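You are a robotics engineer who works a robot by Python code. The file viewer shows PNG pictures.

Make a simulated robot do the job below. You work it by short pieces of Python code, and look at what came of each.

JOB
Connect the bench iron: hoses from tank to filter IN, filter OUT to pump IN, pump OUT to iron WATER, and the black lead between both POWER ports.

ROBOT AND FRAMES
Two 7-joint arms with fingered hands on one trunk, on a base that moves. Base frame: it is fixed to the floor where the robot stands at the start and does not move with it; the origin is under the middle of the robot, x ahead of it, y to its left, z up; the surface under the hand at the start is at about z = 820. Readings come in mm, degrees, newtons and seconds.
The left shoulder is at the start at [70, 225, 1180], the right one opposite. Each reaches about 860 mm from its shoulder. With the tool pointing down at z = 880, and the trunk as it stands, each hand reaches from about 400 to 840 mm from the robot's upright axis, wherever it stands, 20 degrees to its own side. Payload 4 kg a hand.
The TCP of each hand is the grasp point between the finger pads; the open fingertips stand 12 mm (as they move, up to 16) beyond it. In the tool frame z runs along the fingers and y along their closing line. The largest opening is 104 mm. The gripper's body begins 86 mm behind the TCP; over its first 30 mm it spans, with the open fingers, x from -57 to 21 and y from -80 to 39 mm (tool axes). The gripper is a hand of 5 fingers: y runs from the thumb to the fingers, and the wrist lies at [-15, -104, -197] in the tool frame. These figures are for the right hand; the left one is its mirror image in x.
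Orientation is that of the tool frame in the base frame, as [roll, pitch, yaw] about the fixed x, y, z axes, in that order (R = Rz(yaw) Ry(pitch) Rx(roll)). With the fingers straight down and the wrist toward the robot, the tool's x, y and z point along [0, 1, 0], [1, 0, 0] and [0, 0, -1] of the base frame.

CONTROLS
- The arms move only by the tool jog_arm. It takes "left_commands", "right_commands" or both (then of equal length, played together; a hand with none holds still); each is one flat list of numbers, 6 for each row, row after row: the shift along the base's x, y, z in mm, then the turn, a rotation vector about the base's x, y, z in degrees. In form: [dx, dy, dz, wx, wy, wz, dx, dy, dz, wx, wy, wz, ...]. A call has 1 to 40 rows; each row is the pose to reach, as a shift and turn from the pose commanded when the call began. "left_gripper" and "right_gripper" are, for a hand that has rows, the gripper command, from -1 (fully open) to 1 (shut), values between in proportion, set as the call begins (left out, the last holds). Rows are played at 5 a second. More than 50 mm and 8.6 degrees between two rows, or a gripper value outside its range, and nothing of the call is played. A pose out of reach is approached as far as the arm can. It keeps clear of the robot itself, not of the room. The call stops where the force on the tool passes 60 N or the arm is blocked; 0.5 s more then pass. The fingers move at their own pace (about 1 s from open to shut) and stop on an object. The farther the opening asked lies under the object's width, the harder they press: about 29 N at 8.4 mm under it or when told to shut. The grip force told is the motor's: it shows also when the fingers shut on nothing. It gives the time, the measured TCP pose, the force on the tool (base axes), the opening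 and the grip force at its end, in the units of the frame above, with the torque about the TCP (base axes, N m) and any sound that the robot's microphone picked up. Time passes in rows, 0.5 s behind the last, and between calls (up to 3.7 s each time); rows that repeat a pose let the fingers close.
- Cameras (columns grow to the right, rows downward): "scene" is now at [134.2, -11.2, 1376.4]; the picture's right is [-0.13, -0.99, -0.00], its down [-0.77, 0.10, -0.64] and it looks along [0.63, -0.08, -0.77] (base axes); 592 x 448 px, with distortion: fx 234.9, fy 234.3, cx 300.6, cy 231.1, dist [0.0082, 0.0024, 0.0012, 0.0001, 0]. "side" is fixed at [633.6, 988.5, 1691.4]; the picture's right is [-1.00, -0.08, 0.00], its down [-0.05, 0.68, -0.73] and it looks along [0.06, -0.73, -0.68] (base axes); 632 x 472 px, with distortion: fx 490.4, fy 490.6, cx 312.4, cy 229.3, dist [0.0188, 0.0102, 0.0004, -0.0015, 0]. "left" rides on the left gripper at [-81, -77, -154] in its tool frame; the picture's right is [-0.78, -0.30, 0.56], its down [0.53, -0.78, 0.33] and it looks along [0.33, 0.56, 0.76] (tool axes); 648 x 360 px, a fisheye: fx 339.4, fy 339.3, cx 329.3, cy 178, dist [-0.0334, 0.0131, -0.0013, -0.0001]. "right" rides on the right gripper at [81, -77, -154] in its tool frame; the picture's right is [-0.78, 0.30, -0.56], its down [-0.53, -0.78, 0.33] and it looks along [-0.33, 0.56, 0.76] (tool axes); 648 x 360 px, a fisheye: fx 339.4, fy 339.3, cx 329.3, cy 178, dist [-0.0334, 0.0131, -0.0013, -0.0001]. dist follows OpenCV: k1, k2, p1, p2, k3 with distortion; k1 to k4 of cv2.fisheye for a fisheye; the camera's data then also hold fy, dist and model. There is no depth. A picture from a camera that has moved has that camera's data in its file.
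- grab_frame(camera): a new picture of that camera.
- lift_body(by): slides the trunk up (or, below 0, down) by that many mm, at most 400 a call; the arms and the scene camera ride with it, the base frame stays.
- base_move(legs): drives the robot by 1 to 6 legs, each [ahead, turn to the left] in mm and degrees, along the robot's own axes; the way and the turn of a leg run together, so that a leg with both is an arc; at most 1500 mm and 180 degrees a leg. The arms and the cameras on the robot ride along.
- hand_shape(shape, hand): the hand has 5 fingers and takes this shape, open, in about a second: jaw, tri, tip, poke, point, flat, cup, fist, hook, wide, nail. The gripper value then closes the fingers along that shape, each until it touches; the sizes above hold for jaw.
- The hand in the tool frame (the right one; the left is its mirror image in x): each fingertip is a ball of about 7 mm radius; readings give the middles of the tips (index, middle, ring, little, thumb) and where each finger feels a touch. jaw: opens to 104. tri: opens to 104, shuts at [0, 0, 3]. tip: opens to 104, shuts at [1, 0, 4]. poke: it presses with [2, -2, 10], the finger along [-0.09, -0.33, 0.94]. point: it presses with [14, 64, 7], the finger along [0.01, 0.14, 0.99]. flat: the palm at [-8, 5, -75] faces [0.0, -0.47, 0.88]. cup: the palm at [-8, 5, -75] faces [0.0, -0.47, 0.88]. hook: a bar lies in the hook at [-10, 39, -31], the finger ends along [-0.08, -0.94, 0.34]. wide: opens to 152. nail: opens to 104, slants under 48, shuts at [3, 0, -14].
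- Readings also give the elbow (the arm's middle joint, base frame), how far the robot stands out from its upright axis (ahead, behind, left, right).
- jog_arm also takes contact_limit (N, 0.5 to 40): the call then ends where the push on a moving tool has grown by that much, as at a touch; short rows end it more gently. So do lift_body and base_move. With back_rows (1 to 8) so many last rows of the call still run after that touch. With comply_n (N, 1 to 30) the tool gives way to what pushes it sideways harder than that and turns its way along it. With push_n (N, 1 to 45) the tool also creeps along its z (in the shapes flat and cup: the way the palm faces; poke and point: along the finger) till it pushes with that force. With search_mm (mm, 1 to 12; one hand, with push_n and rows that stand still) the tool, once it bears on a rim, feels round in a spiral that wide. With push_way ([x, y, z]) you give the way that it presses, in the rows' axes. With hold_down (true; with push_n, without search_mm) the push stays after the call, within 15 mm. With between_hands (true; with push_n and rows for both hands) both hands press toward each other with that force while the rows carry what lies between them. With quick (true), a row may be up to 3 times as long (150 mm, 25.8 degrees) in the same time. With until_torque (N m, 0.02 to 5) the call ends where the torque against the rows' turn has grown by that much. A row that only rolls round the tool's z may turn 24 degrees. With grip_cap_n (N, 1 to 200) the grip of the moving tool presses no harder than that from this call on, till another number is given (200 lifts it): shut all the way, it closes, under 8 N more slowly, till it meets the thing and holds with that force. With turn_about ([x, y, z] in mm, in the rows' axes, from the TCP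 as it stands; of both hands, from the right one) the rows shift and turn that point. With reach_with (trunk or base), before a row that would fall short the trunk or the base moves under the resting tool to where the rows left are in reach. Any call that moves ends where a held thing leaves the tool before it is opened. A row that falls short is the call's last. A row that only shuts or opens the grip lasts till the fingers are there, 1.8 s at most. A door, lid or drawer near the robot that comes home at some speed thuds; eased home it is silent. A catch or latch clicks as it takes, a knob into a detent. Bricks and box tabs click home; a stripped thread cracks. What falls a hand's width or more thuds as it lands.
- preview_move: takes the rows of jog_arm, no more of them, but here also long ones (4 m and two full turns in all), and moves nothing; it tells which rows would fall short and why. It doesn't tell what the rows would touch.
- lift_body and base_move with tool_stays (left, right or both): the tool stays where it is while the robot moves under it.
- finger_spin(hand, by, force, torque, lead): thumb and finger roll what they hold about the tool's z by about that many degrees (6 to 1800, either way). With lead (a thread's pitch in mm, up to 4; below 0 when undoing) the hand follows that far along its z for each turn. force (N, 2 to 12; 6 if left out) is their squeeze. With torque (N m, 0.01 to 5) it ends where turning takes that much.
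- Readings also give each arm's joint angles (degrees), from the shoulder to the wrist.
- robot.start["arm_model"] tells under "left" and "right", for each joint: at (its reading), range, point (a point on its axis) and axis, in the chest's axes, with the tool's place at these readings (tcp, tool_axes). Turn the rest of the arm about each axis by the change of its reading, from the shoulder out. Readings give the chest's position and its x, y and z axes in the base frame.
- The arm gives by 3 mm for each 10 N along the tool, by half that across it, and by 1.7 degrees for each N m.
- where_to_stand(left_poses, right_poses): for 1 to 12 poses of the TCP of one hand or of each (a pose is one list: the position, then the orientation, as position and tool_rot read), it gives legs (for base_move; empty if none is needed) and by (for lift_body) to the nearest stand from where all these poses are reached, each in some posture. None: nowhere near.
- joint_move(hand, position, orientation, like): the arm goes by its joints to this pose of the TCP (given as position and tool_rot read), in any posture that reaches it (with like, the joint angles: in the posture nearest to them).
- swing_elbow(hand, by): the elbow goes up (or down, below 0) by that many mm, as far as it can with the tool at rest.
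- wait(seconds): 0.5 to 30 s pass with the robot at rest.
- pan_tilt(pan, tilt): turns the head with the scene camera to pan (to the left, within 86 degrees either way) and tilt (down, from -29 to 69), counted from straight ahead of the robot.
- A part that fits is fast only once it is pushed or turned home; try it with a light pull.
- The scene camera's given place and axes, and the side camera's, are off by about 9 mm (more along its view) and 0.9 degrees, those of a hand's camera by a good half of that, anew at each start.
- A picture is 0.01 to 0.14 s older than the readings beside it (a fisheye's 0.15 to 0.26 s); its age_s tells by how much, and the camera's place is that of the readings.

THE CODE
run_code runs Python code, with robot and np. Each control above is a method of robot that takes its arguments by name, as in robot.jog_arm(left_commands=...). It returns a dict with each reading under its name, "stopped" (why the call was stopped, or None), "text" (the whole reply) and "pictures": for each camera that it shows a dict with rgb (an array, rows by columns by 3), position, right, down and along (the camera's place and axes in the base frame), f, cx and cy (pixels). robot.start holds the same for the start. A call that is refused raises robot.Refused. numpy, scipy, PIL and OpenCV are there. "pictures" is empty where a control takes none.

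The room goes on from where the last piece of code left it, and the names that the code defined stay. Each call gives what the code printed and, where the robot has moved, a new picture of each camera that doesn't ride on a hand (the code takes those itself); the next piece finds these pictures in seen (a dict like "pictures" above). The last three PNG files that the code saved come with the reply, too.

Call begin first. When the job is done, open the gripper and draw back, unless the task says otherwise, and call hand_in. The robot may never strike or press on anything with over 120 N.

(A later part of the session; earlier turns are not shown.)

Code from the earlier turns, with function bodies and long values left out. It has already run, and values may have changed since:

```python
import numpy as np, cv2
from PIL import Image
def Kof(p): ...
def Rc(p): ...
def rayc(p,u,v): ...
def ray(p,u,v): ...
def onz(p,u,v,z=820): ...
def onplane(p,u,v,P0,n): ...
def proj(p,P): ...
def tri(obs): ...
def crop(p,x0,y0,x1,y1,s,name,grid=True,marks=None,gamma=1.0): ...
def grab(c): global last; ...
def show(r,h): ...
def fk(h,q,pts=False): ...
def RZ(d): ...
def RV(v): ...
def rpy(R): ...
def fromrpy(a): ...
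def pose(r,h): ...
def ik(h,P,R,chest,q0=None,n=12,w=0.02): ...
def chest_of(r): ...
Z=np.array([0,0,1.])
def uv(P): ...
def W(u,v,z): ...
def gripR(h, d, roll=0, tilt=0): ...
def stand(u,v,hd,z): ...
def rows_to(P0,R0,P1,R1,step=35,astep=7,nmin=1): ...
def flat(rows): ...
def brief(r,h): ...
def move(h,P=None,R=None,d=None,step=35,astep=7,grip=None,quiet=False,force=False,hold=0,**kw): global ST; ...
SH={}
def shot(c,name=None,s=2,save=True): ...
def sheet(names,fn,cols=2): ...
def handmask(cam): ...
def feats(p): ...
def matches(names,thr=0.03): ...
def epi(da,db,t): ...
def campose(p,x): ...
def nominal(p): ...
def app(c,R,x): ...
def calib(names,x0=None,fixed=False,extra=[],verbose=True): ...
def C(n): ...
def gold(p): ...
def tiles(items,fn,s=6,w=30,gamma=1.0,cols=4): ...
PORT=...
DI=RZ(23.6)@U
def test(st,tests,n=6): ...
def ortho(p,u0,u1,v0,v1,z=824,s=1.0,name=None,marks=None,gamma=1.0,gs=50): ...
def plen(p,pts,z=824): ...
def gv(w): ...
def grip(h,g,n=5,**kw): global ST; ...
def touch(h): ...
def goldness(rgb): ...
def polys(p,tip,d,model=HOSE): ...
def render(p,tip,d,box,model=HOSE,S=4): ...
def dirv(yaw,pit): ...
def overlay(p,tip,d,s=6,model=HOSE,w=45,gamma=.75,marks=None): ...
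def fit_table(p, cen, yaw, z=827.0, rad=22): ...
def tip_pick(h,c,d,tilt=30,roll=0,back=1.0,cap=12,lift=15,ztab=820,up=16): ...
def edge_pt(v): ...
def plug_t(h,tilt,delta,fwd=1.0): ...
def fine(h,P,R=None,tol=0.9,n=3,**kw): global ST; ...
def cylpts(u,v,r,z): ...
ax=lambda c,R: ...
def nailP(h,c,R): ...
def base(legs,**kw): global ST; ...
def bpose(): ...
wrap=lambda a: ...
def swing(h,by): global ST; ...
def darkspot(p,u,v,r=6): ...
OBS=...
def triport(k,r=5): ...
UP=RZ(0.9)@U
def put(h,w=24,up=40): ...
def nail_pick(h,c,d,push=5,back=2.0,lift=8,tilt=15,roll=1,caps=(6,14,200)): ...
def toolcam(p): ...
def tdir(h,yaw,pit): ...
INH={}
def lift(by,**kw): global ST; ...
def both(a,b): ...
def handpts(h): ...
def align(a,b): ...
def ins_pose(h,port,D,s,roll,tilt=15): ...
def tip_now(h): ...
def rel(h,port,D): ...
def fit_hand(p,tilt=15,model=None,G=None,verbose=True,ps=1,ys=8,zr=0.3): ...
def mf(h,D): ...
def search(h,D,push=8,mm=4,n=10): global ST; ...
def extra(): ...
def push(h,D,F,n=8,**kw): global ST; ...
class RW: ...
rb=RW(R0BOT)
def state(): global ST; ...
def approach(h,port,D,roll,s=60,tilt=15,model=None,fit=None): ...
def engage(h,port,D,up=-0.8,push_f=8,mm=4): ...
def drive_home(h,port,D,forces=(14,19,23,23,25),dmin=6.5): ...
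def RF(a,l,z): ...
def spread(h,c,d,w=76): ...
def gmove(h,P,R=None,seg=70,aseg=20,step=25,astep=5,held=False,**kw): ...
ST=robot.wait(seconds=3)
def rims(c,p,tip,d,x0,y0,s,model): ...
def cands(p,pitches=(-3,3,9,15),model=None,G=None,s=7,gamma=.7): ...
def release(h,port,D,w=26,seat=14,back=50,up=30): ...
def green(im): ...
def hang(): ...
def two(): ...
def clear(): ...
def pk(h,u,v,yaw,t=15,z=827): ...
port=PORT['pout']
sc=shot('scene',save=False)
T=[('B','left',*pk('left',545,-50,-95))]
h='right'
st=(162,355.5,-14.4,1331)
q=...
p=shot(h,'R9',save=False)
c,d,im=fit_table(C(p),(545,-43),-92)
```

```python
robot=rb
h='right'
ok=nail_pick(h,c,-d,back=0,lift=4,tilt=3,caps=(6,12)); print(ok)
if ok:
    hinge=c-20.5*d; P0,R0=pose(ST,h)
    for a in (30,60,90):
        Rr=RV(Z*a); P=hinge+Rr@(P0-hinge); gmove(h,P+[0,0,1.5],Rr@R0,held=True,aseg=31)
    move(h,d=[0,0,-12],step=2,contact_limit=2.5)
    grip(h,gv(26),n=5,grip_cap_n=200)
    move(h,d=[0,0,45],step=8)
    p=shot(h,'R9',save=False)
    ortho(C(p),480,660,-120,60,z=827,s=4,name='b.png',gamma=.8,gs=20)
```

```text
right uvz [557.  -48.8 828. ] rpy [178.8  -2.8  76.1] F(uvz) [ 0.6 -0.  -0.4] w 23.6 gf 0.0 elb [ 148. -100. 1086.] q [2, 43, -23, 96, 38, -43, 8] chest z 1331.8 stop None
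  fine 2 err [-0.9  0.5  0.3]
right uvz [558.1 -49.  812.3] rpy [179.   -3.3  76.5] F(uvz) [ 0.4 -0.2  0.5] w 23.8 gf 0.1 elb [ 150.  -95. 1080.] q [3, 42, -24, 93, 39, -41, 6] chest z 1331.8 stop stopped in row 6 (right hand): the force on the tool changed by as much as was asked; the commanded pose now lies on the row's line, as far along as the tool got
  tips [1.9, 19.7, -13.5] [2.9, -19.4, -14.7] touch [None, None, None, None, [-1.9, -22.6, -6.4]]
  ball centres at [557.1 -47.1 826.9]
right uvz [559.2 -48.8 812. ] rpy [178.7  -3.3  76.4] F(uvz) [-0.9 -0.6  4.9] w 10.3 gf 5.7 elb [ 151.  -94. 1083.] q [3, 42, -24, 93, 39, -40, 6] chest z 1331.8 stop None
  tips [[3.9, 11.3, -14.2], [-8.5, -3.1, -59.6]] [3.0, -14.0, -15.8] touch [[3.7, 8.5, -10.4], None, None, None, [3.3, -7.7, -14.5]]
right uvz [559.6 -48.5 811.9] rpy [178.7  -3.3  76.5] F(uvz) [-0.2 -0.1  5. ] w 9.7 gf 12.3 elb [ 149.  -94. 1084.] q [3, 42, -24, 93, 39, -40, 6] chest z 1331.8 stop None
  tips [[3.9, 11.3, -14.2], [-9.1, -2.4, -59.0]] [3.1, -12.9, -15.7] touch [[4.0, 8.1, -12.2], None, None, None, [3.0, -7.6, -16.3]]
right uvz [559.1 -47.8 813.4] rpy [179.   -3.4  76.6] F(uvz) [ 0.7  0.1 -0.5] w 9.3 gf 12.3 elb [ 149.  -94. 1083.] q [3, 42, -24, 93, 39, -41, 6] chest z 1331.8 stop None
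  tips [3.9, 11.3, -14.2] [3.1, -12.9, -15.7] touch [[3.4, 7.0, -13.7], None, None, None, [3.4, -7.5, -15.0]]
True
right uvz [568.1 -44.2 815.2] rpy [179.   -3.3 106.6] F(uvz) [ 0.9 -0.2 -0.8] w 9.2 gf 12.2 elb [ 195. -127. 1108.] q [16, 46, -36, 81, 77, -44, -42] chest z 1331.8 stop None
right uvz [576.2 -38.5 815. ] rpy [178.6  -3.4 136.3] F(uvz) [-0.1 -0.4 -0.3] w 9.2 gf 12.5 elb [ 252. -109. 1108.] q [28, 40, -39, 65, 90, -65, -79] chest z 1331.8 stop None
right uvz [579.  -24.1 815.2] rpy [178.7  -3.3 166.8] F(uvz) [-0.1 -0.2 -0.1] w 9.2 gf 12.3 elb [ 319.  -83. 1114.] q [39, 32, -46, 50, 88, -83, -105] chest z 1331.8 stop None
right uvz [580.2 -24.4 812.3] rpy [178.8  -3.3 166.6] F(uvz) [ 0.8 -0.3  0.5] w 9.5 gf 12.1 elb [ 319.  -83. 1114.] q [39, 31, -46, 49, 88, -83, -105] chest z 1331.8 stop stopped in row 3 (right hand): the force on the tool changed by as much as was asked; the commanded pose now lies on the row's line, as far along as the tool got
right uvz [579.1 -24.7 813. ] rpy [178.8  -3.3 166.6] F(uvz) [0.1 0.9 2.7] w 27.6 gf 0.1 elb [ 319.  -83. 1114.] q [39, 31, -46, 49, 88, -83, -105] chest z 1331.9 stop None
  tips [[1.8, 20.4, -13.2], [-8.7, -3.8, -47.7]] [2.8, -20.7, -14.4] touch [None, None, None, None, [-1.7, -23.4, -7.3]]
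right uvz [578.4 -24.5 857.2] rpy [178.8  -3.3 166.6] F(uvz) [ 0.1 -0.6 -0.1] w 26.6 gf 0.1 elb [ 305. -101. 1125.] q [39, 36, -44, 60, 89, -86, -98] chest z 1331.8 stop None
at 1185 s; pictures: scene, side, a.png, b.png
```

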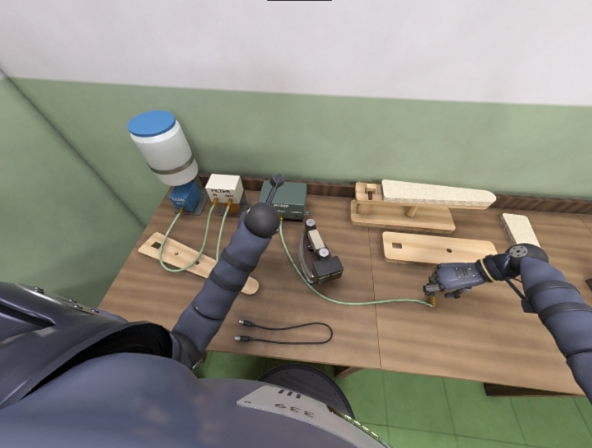

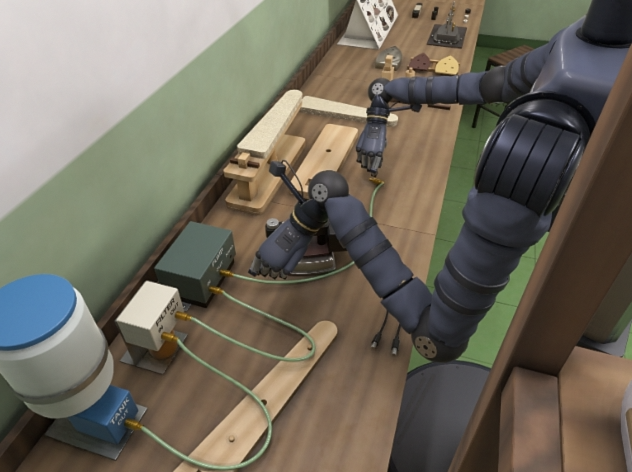

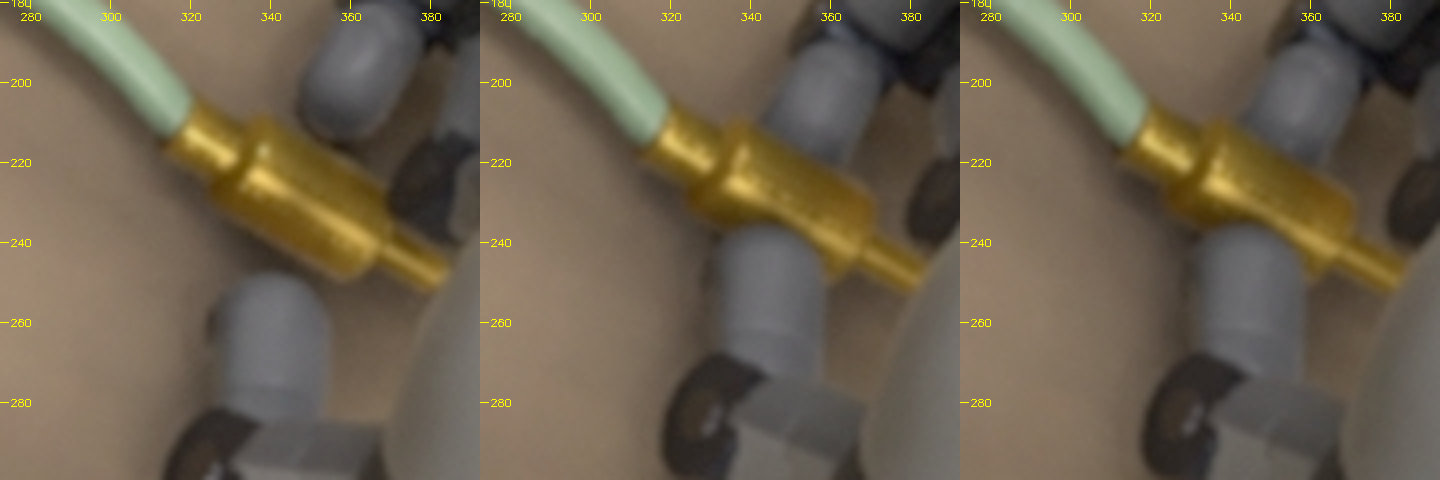

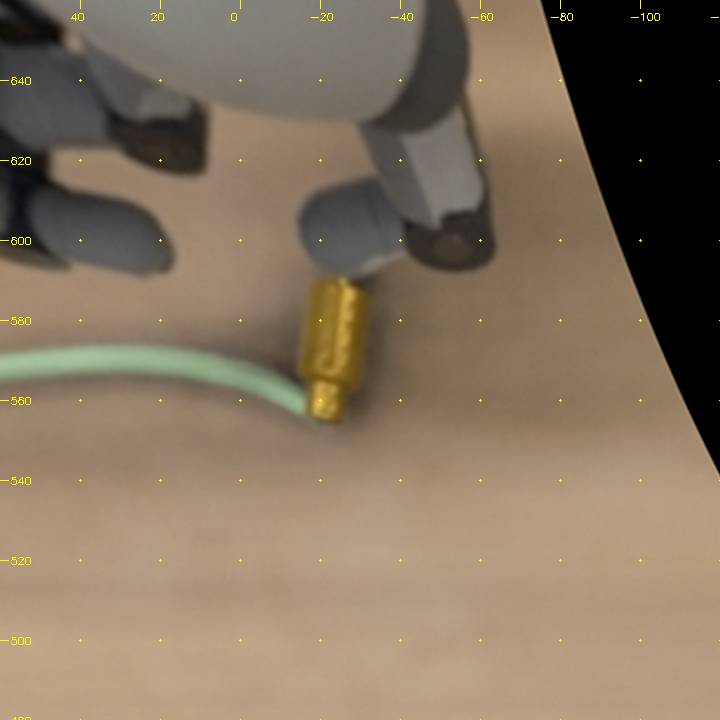

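```python
robot=rb
h='right'
q=[12,39,-49,100,-5,-72,110]
for yaw in (0,-15,-30,-45):
    P,R=pk(h,600,-25,yaw); o=ik(h,P,R,stand(*st),q0=q)[0]; q=o[0]; print(yaw,np.round(o[0]),round(o[1]),round(o[2]),uv(o[3]))
c=W(577.5,-23.5,827); d=dirv(-6,0)
ok=nail_pick(h,c,-d,back=0,lift=4,tilt=3,caps=(6,12)); print(ok)
if ok:
    hinge=c-20.5*d; P0,R0=pose(ST,h)
    Rr=RV(Z*-16); P=W(580,-16,827)+Rr@(P0-hinge); gmove(h,P+[0,0,1.5],Rr@R0,held=True,step=8)
    move(h,d=[0,0,-12],step=2,contact_limit=2.5)
    grip(h,gv(26),n=5,grip_cap_n=200)
    move(h,d=[0,0,45],step=8)
    p=shot(h,'R9',save=False)
    ortho(C(p),480,660,-120,60,z=827,s=4,name='b.png',gamma=.8,gs=20)
```

```text
0 [ 19.  25. -45.  87.  -8. -88. 121.] 0 27 [ 249.8  -32.6 1048. ]
-15 [ 21.  19. -41.  81. -10. -97. 129.] 0 18 [ 272.4   -4.5 1041.3]
-30 [  24.   13.  -38.   73.  -11. -103.  138.] 0 12 [ 297.7   21.6 1041. ]
-45 [  27.    8.  -33.   64.  -11. -108.  147.] 0 7 [ 325.1   43.9 1047.3]
right uvz [580.1 -21.6 826.7] rpy [179.1  -3.3 159.6] F(uvz) [-0.6 -0.6  1.4] w 26.6 gf 0.1 elb [ 300.  -95. 1113.] q [36, 34, -43, 58, 88, -80, -96] chest z 1331.8 stop None
  fine 2 err [ 0.7 -0.   0.2]
right uvz [579.  -23.2 813.1] rpy [179.4  -3.1 159.6] F(uvz) [ 0.8 -0.3  0.7] w 26.6 gf 0.1 elb [ 303.  -89. 1112.] q [36, 33, -43, 54, 88, -79, -98] chest z 1331.8 stop stopped in row 6 (right hand): the force on the tool changed by as much as was asked; the commanded pose now lies on the row's line, as far along as the tool got
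  tips [2.7, 20.0, -14.2] [2.8, -20.7, -14.4] touch [None, None, None, None, [-2.3, -22.9, -7.5]]
  ball centres at [577.  -23.8 827.7]
right uvz [579.5 -23.  812.4] rpy [179.1  -3.2 159.5] F(uvz) [ 0.1 -0.5  4.7] w 9.9 gf 5.8 elb [ 304.  -88. 1109.] q [36, 33, -43, 54, 88, -79, -98] chest z 1331.8 stop None
  tips [[3.3, 10.9, -14.3], [-8.3, -2.3, -59.1]] [2.9, -14.0, -15.6] touch [[4.1, 9.5, -12.3], None, None, None, [1.6, -8.7, -14.0]]
right uvz [579.7 -22.6 812. ] rpy [178.9  -3.  159.6] F(uvz) [-0.8  1.9  6.1] w 9.8 gf 11.1 elb [ 304.  -88. 1109.] q [36, 33, -43, 54, 88, -79, -99] chest z 1331.4 stop None
  tips [[3.7, 11.2, -13.7], [-8.8, -1.5, -57.7]] [2.5, -13.2, -16.5] touch [[3.8, 8.6, -12.6], None, None, None, [2.8, -8.8, -14.7]]
right uvz [579.3 -22.8 812.8] rpy [179.1  -3.2 159.6] F(uvz) [0.2 0.5 0. ] w 9.3 gf 12.0 elb [ 305.  -89. 1110.] q [36, 33, -43, 54, 88, -79, -98] chest z 1331.2 stop None
  tips [3.2, 10.8, -13.9] [2.5, -13.2, -16.5] touch [[4.3, 6.8, -13.7], None, None, None, [2.7, -8.1, -14.7]]
True
right uvz [601.3 -21.9 817.1] rpy [178.9  -3.1 143.2] F(uvz) [ 0.2 -0.1  0. ] w 9.3 gf 11.8 elb [ 290.  -93. 1104.] q [33, 34, -39, 58, 87, -70, -84] chest z 1331.2 stop None
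right uvz [601.1 -23.1 812.9] rpy [178.8  -3.  143.2] F(uvz) [-0.5  1.   0.9] w 9.3 gf 12.3 elb [ 291.  -87. 1101.] q [33, 34, -39, 57, 87, -70, -85] chest z 1331.2 stop stopped in row 4 (right hand): the force on the tool changed by as much as was asked; the commanded pose now lies on the row's line, as far along as the tool got
right uvz [601.5 -24.2 813.6] rpy [179.   -3.  143.2] F(uvz) [-0.7 -0.5  3.6] w 27.9 gf 0.2 elb [ 292.  -89. 1104.] q [33, 34, -39, 57, 87, -70, -85] chest z 1331.3 stop None
  tips [[2.6, 20.4, -14.1], [-8.2, -3.9, -47.7]] [2.1, -23.9, -15.2] touch [None, None, None, None, [-2.6, -25.1, -7.2]]
right uvz [599.7 -23.6 856.6] rpy [178.9  -2.9 143.1] F(uvz) [ 0.  -0.5  0.2] w 27.2 gf 0.1 elb [ 279. -106. 1114.] q [33, 38, -38, 67, 87, -73, -78] chest z 1331.2 stop None
at 1202 s; pictures: scene, side, a.png, b.png
```

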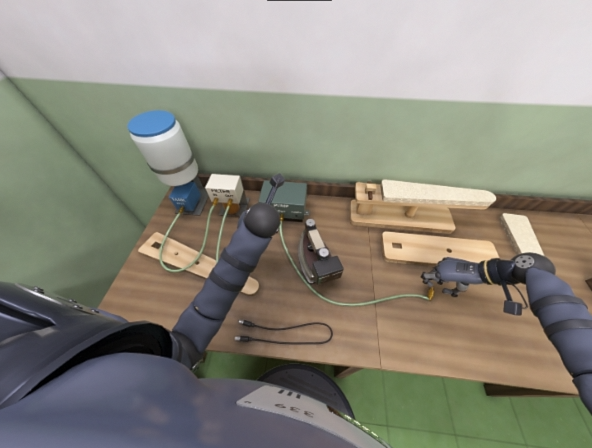

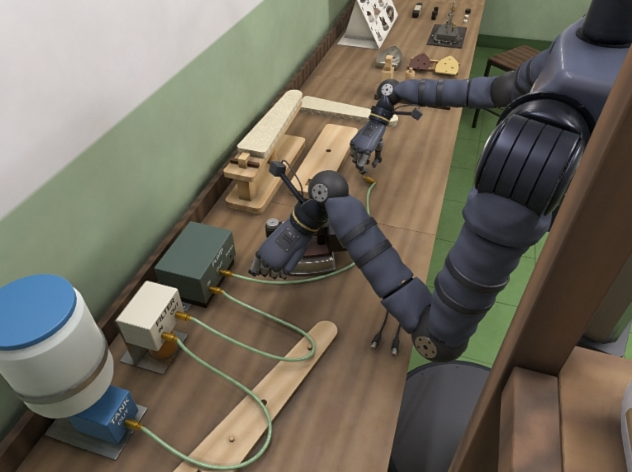

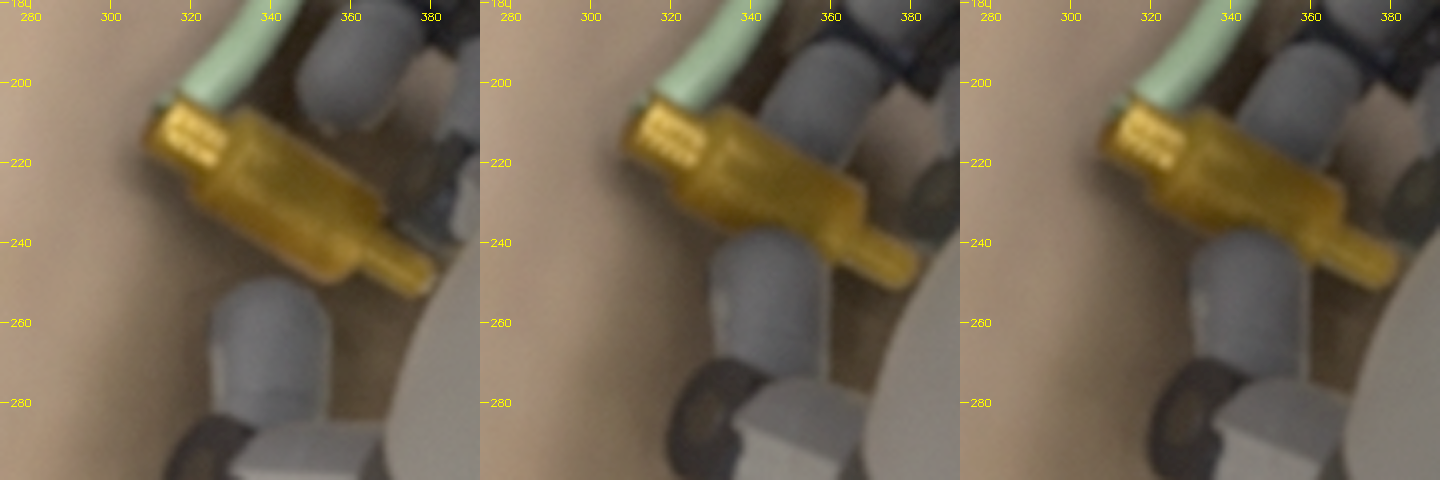

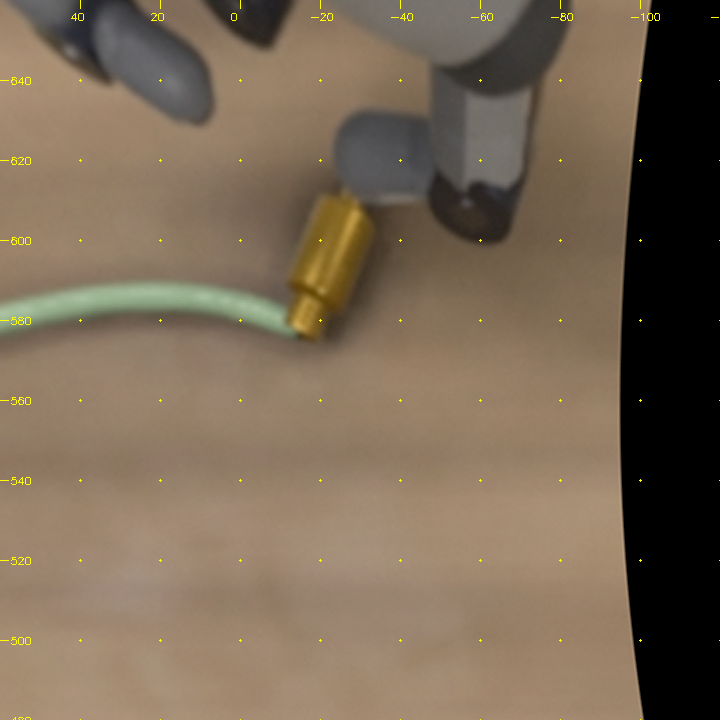

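```python
robot=rb
h='right'
gmove(h,W(585,-20,890),gripR(h,dirv(100,0),0,8),grip=gv(24),astep=7)
gmove(h,W(585,-20,880),gripR(h,dirv(40,0),0,15),astep=7)
gmove(h,W(580,-18,862),gripR(h,dirv(-22,0),0,15),astep=7,hold=1)
p=shot(h,'R9',save=False)
c,d,im=fit_table(C(p),(598,-23),-22); Image.fromarray(im).save('b.png')
crop(p,200,130,460,330,4,'c.png',gamma=.8)
```

```text
right uvz [586.2 -21.1 889.7] rpy [-179.8   -7.9   85.2] F(uvz) [-0.8  0.6  0.5] w 23.1 gf 0.0 elb [ 184. -126. 1112.] q [14, 47, -29, 98, 54, -50, 2] chest z 1331.0 stop None
right uvz [585.5 -19.9 878.6] rpy [180.  -15.   25.3] F(uvz) [-0.2  0.4 -0.5] w 23.1 gf 0.1 elb [ 159.   -2. 1023.] q [0, 22, -14, 108, -2, -69, 62] chest z 1331.1 stop None
right uvz [581.4 -17.6 862.4] rpy [-180.   -15.3  -36.6] F(uvz) [-0.3  0.2 -0.7] w 23.1 gf 0.1 elb [ 251.   71. 1014.] q [12, 6, -21, 91, -30, -104, 115] chest z 1331.1 stop None
plug centre [594.2 -22.  827. ] yaw -22.2
at 1214 s; pictures: scene, side, b.png, c.png
```

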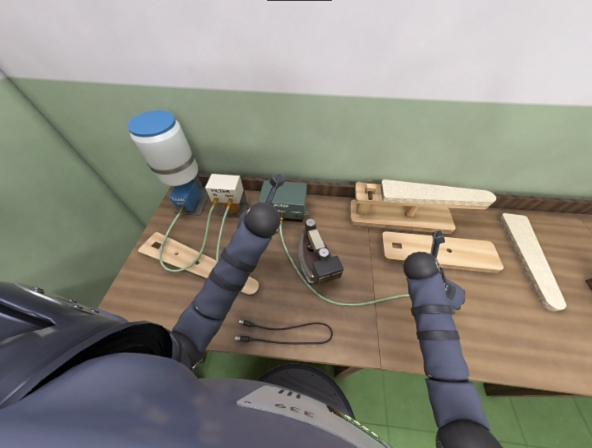

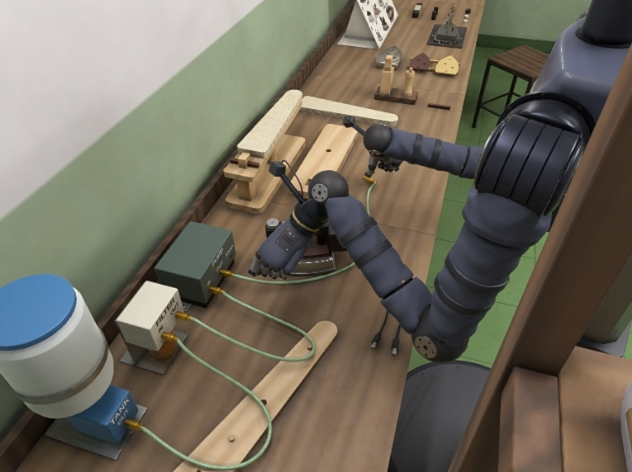

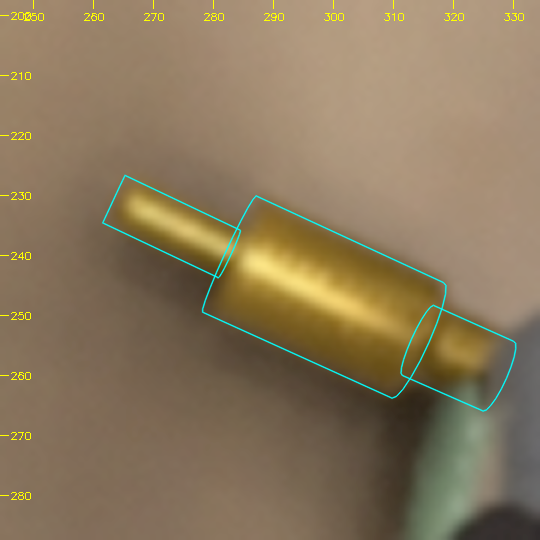

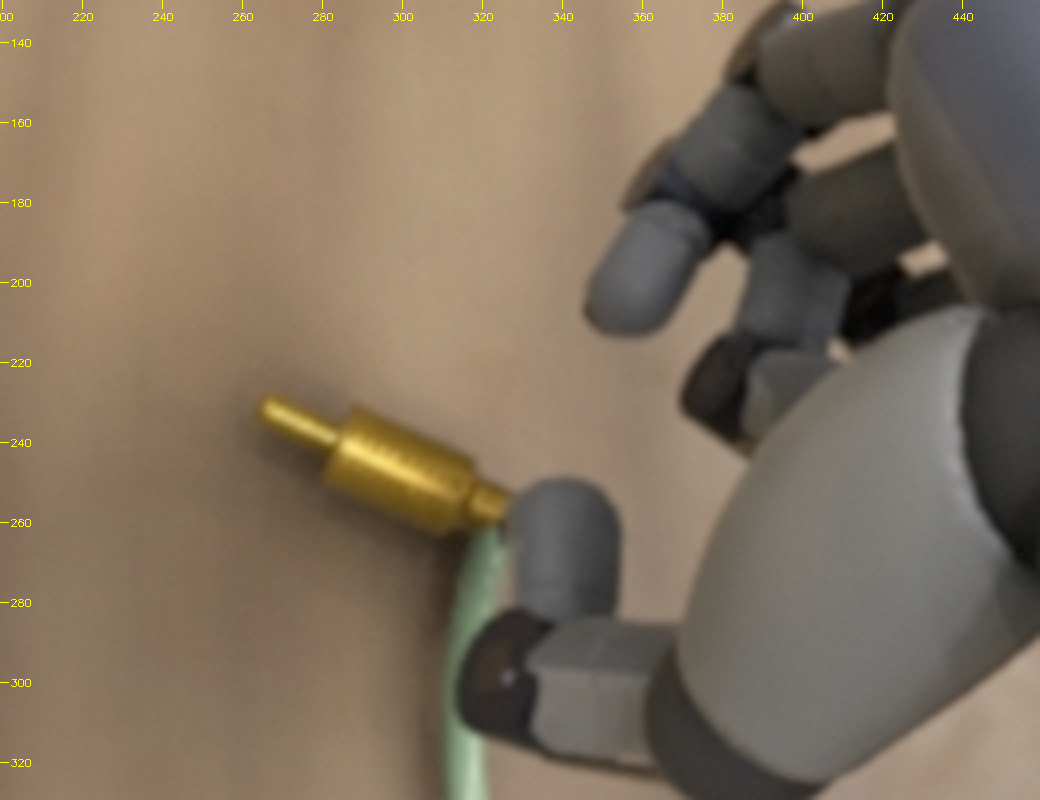

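```python
robot=rb
h='right'
ok=nail_pick(h,c,d,back=3.5); print(ok)
p=shot(h,'I0',save=False); Image.fromarray(fit_hand(p)).save('b.png')
```

```text
right uvz [589.8 -20.9 825.1] rpy [179.3 -14.8 -36.4] F(uvz) [-0.3 -1.1 -0.6] w 23.1 gf 0.1 elb [ 260.   75. 1012.] q [14, 5, -21, 82, -31, -98, 118] chest z 1331.1 stop None
  fine 2 err [0.  1.4 0.7]
right uvz [592.9 -21.1 814.6] rpy [178.8 -15.1 -36.7] F(uvz) [ 0.1 -0.1  0.5] w 23.1 gf 0.1 elb [ 267.   79. 1014.] q [14, 4, -21, 79, -32, -96, 120] chest z 1331.0 stop stopped in row 6 (right hand): the force on the tool changed by as much as was asked; the commanded pose now lies on the row's line, as far along as the tool got
  tips [3.5, 18.9, -13.0] [1.8, -19.1, -15.1] touch [None, None, None, None, [-2.3, -22.4, -7.2]]
  ball centres at [592.3 -19.8 829.3]
right uvz [591.6 -21.  811.7] rpy [178.7 -15.2 -36.8] F(uvz) [-1.2 -0.4  5.5] w 9.3 gf 6.4 elb [ 264.   79. 1016.] q [14, 4, -21, 78, -32, -96, 120] chest z 1330.4 stop None
  tips [[3.5, 10.6, -13.3], [-8.7, -3.0, -57.6]] [3.3, -13.7, -15.7] touch [[2.3, 8.2, -10.9], None, None, None, [4.0, -9.6, -13.7]]
right uvz [592.7 -20.  812.6] rpy [178.7 -15.2 -36.9] F(uvz) [-0.4  0.4  6.2] w 8.6 gf 13.6 elb [ 265.   80. 1014.] q [14, 4, -21, 78, -32, -96, 120] chest z 1330.4 stop None
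  tips [[5.0, 10.5, -13.2], [-8.7, -3.0, -57.6]] [3.3, -13.4, -16.3] touch [[3.7, 7.1, -13.6], None, None, None, [1.0, -9.2, -13.6]]
right uvz [592.7 -20.  812.5] rpy [178.6 -15.3 -36.8] F(uvz) [-1.1  0.4  3.6] w 7.4 gf 28.9 elb [ 265.   80. 1014.] q [14, 4, -21, 78, -32, -96, 120] chest z 1330.4 stop None
  tips [[3.8, 9.7, -14.0], [-8.7, -3.0, -57.6]] [3.3, -13.4, -16.3] touch [[2.6, 7.2, -13.0], None, None, None, [2.7, -8.9, -14.4]]
right uvz [592.2 -20.  818.3] rpy [178.8 -15.  -36.9] F(uvz) [-0.1  0.2 -0.7] w 6.6 gf 29.2 elb [ 264.   79. 1016.] q [14, 4, -21, 80, -32, -97, 120] chest z 1332.1 stop None
  tips [4.4, 9.7, -13.3] [3.3, -13.4, -16.3] touch [[4.4, 5.5, -12.5], None, None, None, [3.2, -8.6, -15.0]]
True
  in hand: centre [  6.9  -2.8 -14.2] rel pinch [ 3.1 -1.   0.6] yaw -3.8 pitch 14.9 tip [31.1 -4.4 -7.8] gf 28.6
at 1227 s; pictures: scene, side, a.png, b.png
```

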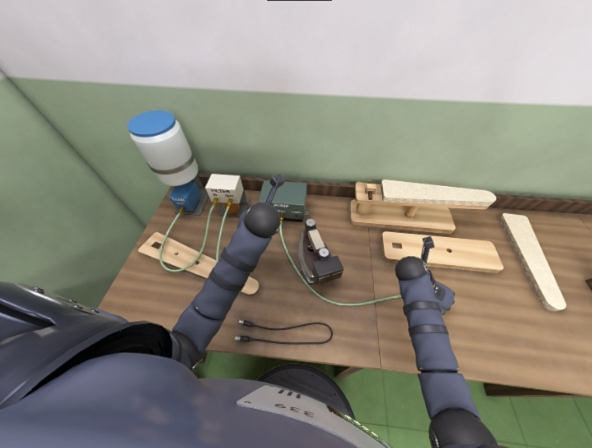

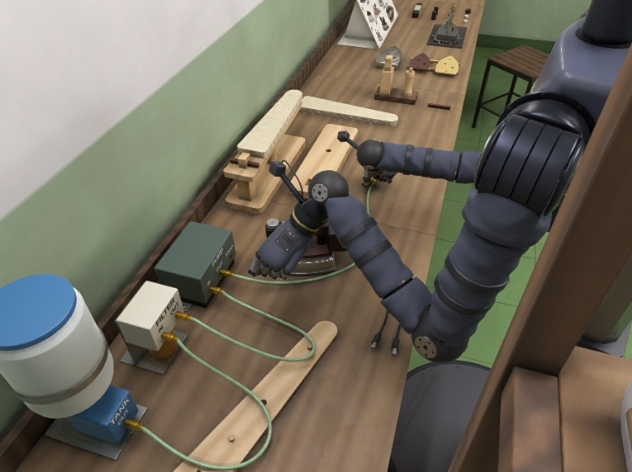

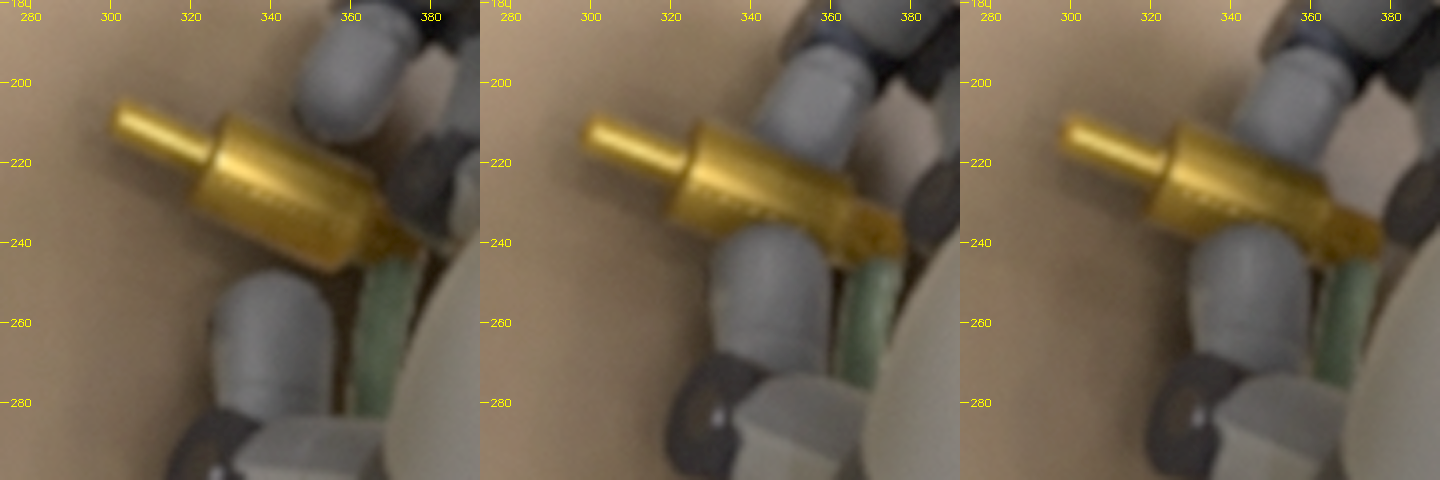

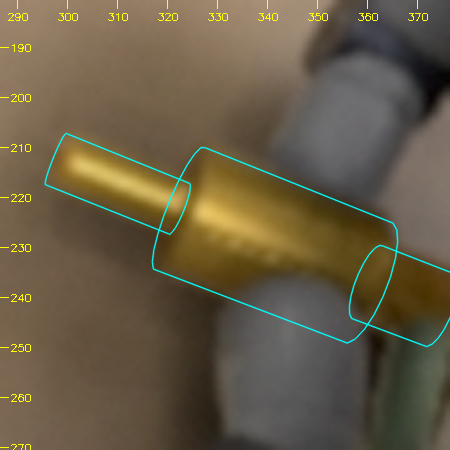

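```python
robot=rb
h='right'
gmove(h,W(600,10,880),gripR(h,dirv(-5,0),10,18),step=12,held=True)
gmove(h,W(595,90,950),gripR(h,dirv(10,0),15,25),step=15,held=True)
gmove(h,W(560,170,960),gripR(h,dirv(24,0),20,35),step=15,held=True)
p=shot(h,'P0',save=False)
Image.fromarray(cv2.resize(p['rgb'],None,fx=2,fy=2,interpolation=cv2.INTER_CUBIC)).save('a.png')
print({k:len(v) for k,v in OBS.items()})
```

```text
right uvz [601.   10.1 881.4] rpy [-169.4  -17.8  -22.9] F(uvz) [-0.6 -0.4 -0.9] w 7.0 gf 29.1 elb [ 235.   32. 1018.] q [11, 13, -23, 100, -14, -97, 108] chest z 1332.2 stop None
right uvz [596.   91.4 952.6] rpy [-163.3  -24.1  -11.6] F(uvz) [-0.1  0.2 -0.6] w 7.0 gf 29.5 elb [ 226.   41. 1014.] q [9, 12, -27, 117, -9, -100, 102] chest z 1332.5 stop None
  off by 4.2
right uvz [560.8 170.8 962.4] rpy [-155.8  -32.9   -4.3] F(uvz) [-0.5 -0.  -0.3] w 7.0 gf 28.7 elb [ 166.   53. 1008.] q [-1, 13, -31, 127, -7, -90, 102] chest z 1332.6 stop None
{'tank': 3, 'fin': 4, 'fout': 4, 'pin': 5, 'pout': 4, 'ppow': 3}
at 1235 s; pictures: scene, side, a.png
```

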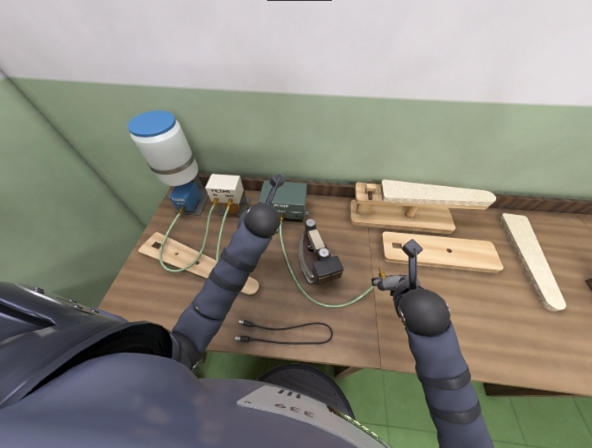

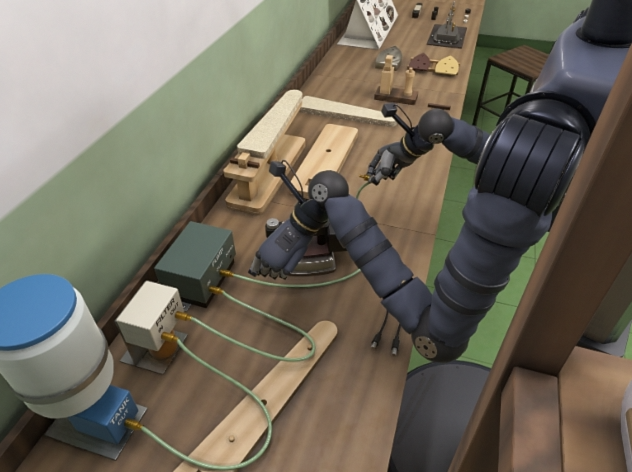

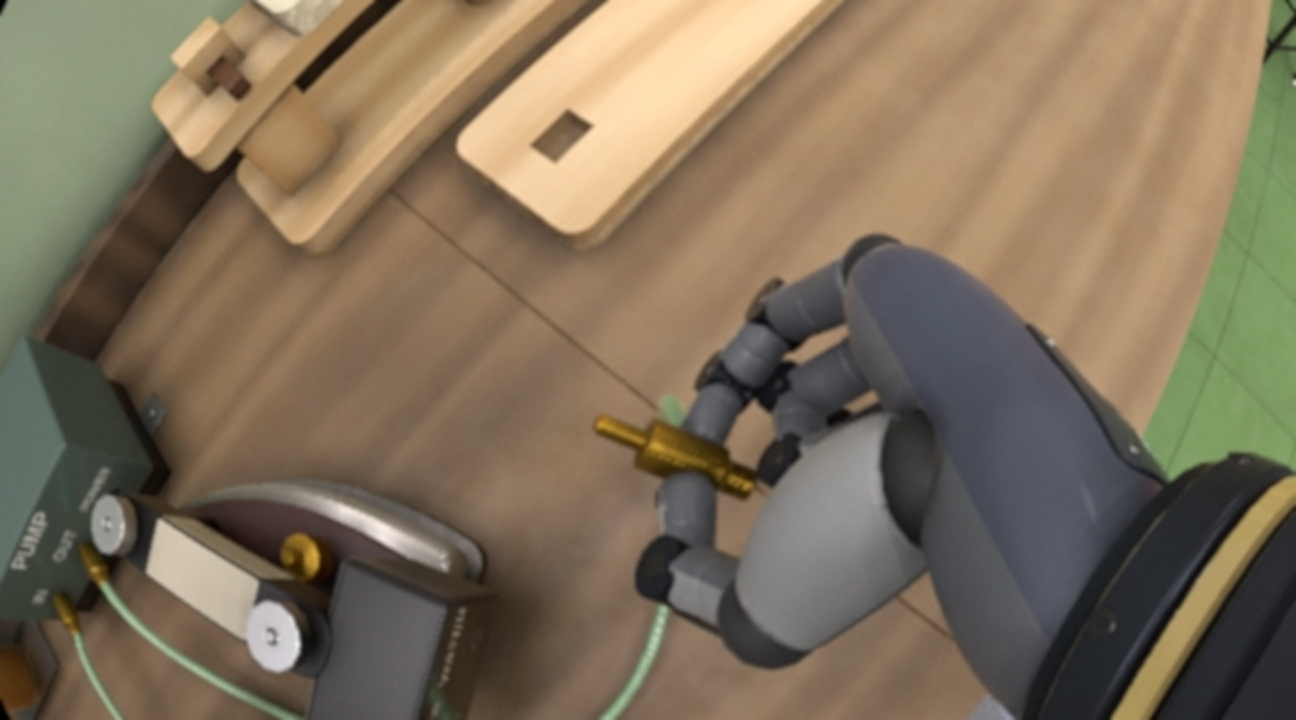

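```python
robot=rb
h='right'
robot.wait(seconds=1)
p=shot(h,'P1',save=False); sd=shot('side',save=False); sc=shot('scene',save=False)
Image.fromarray(np.hstack([crop(SH['P0'],280,170,420,360,5,None,gamma=.7),crop(p,280,170,420,360,5,None,gamma=.7)])).save('a.png')
Image.fromarray(np.hstack([crop(sd,335,145,415,225,10,None),crop(sc,350,250,430,330,10,None)])).save('b.png')
```

```text
at 1237 s; pictures: scene, side, a.png, b.png
```

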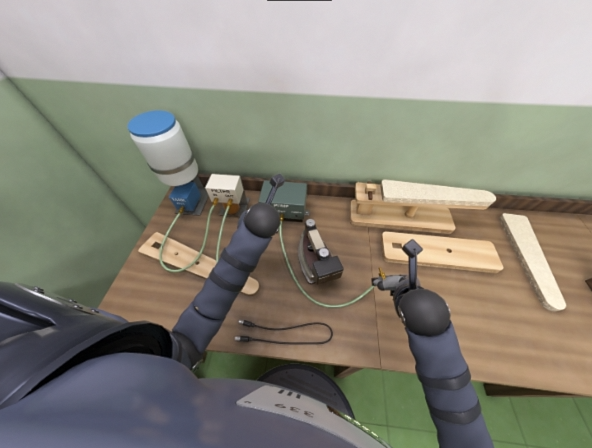

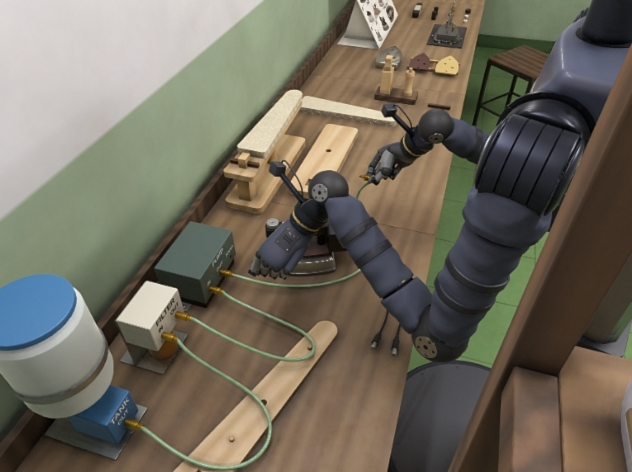

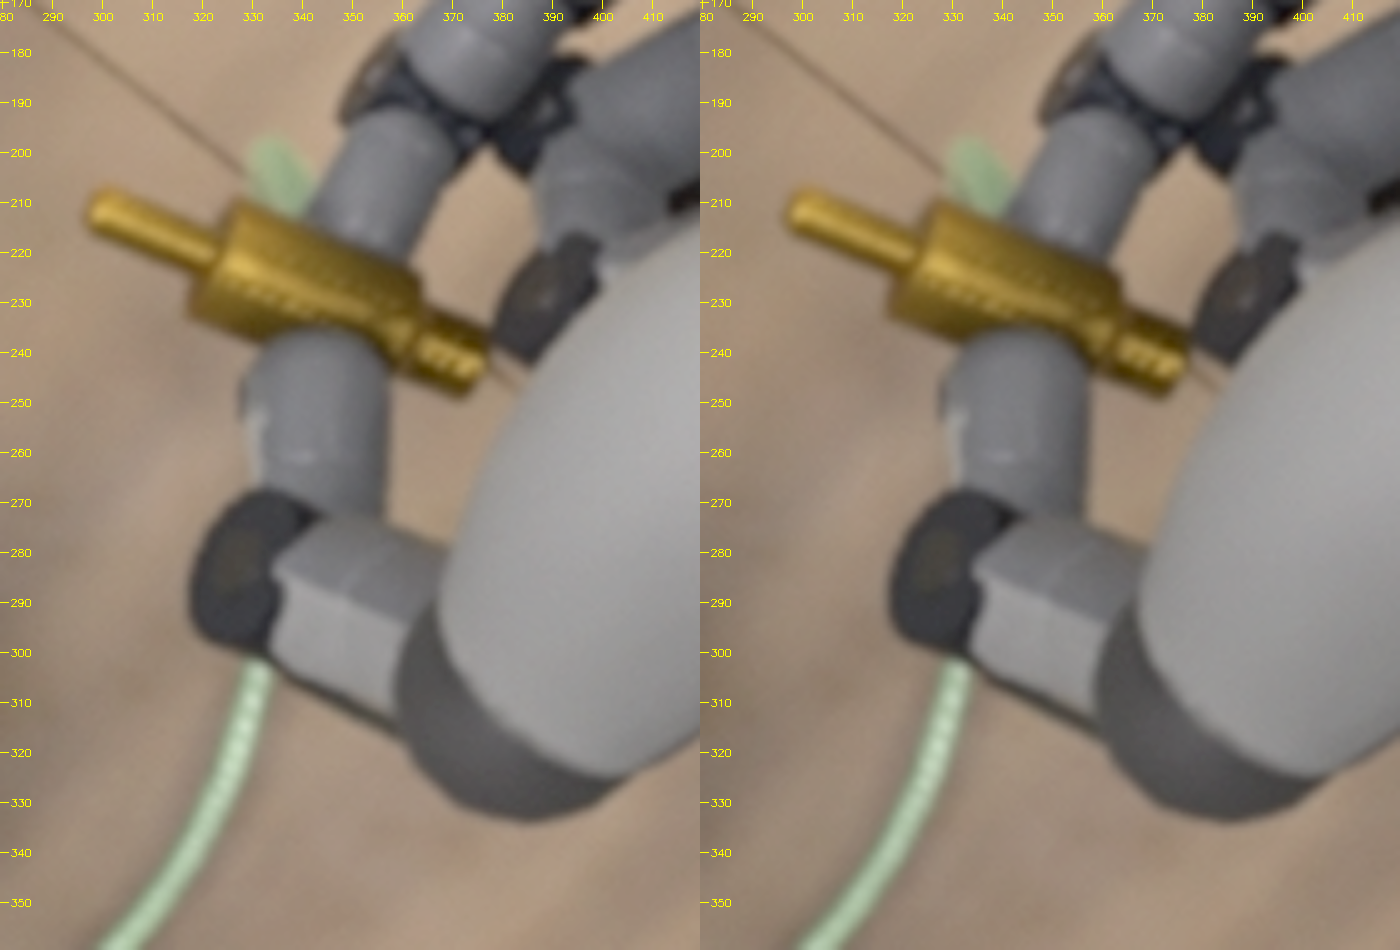

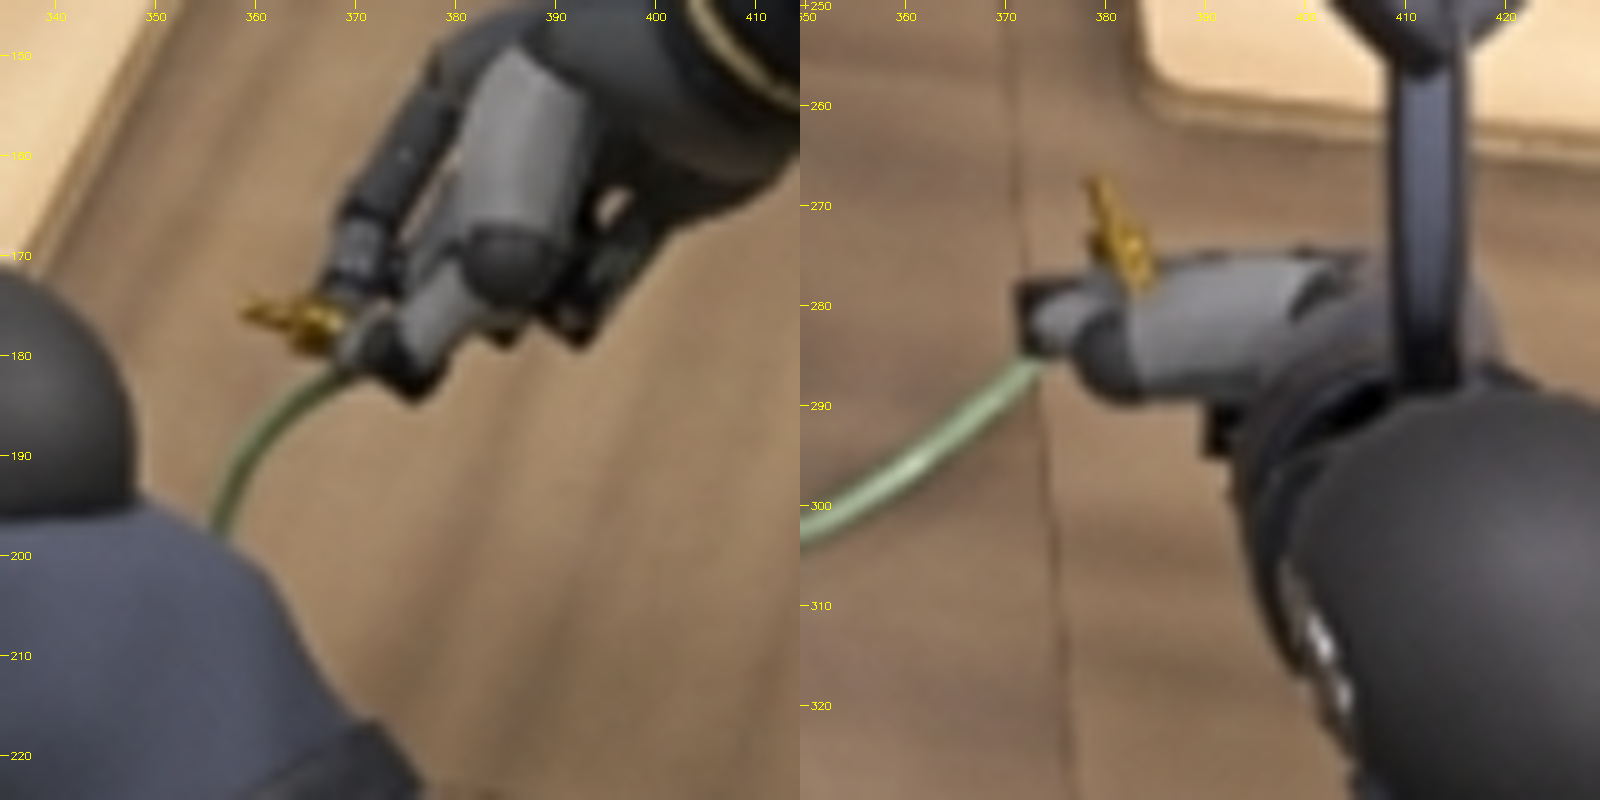

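```python
robot=rb
h='right'
tl=[]
for n,P,yaw,roll,t in [('P2',(505,200,935),24,20,35),('P3',(510,235,900),24,20,40),('P4',(520,235,890),35,-5,40)]:
    gmove(h,W(*P),gripR(h,dirv(yaw,0),roll,t),step=12,held=True,hold=2); p=shot(h,n,save=False)
    m=proj(C(p),[PORT['iwa'],PORT['ipw']]); c0=m.mean(0); print(n,m)
    tl.append(crop(p,int(c0[0]-60),max(0,int(c0[1]-60)),int(c0[0]+60),max(0,int(c0[1]-60))+120,5,None,marks=m,gamma=.6))
Image.fromarray(np.hstack([t_[:600,:600] if t_.shape[0]>=600 else np.pad(t_,((0,600-t_.shape[0]),(0,0),(0,0))) for t_ in tl])).save('a.png')
Image.fromarray(cv2.resize(p['rgb'],None,fx=2,fy=2,interpolation=cv2.INTER_CUBIC)).save('b.png')
```

```text
right uvz [503.9 200.  935. ] rpy [-156.3  -32.3   -4.1] F(uvz) [ 0.4  0.5 -0.4] w 6.3 gf 12.6 elb [ 109.   61. 1013.] q [-11, 15, -37, 131, -17, -86, 107] chest z 1331.8 stop None
P2 [[196.9 243. ]
 [182.2 292.3]]
right uvz [510.3 236.  898.3] rpy [-154.5  -37.4   -6.4] F(uvz) [ 1.2 -0.6  0. ] w 6.4 gf 12.7 elb [  94.   80. 1010.] q [-14, 12, -42, 123, -25, -73, 115] chest z 1332.0 stop None
P3 [[215.3 207.6]
 [198.  266. ]]
right uvz [517.7 235.7 890.2] rpy [173.4 -39.7  24.6] F(uvz) [-0.9 -0.1  0.7] w 6.4 gf 12.7 elb [  93.   60. 1015.] q [-13, 16, -51, 116, -49, -65, 115] chest z 1332.3 stop None
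P4 [[227.  189.5]
 [186.9 235.9]]
at 1244 s; pictures: scene, side, a.png, b.png
```

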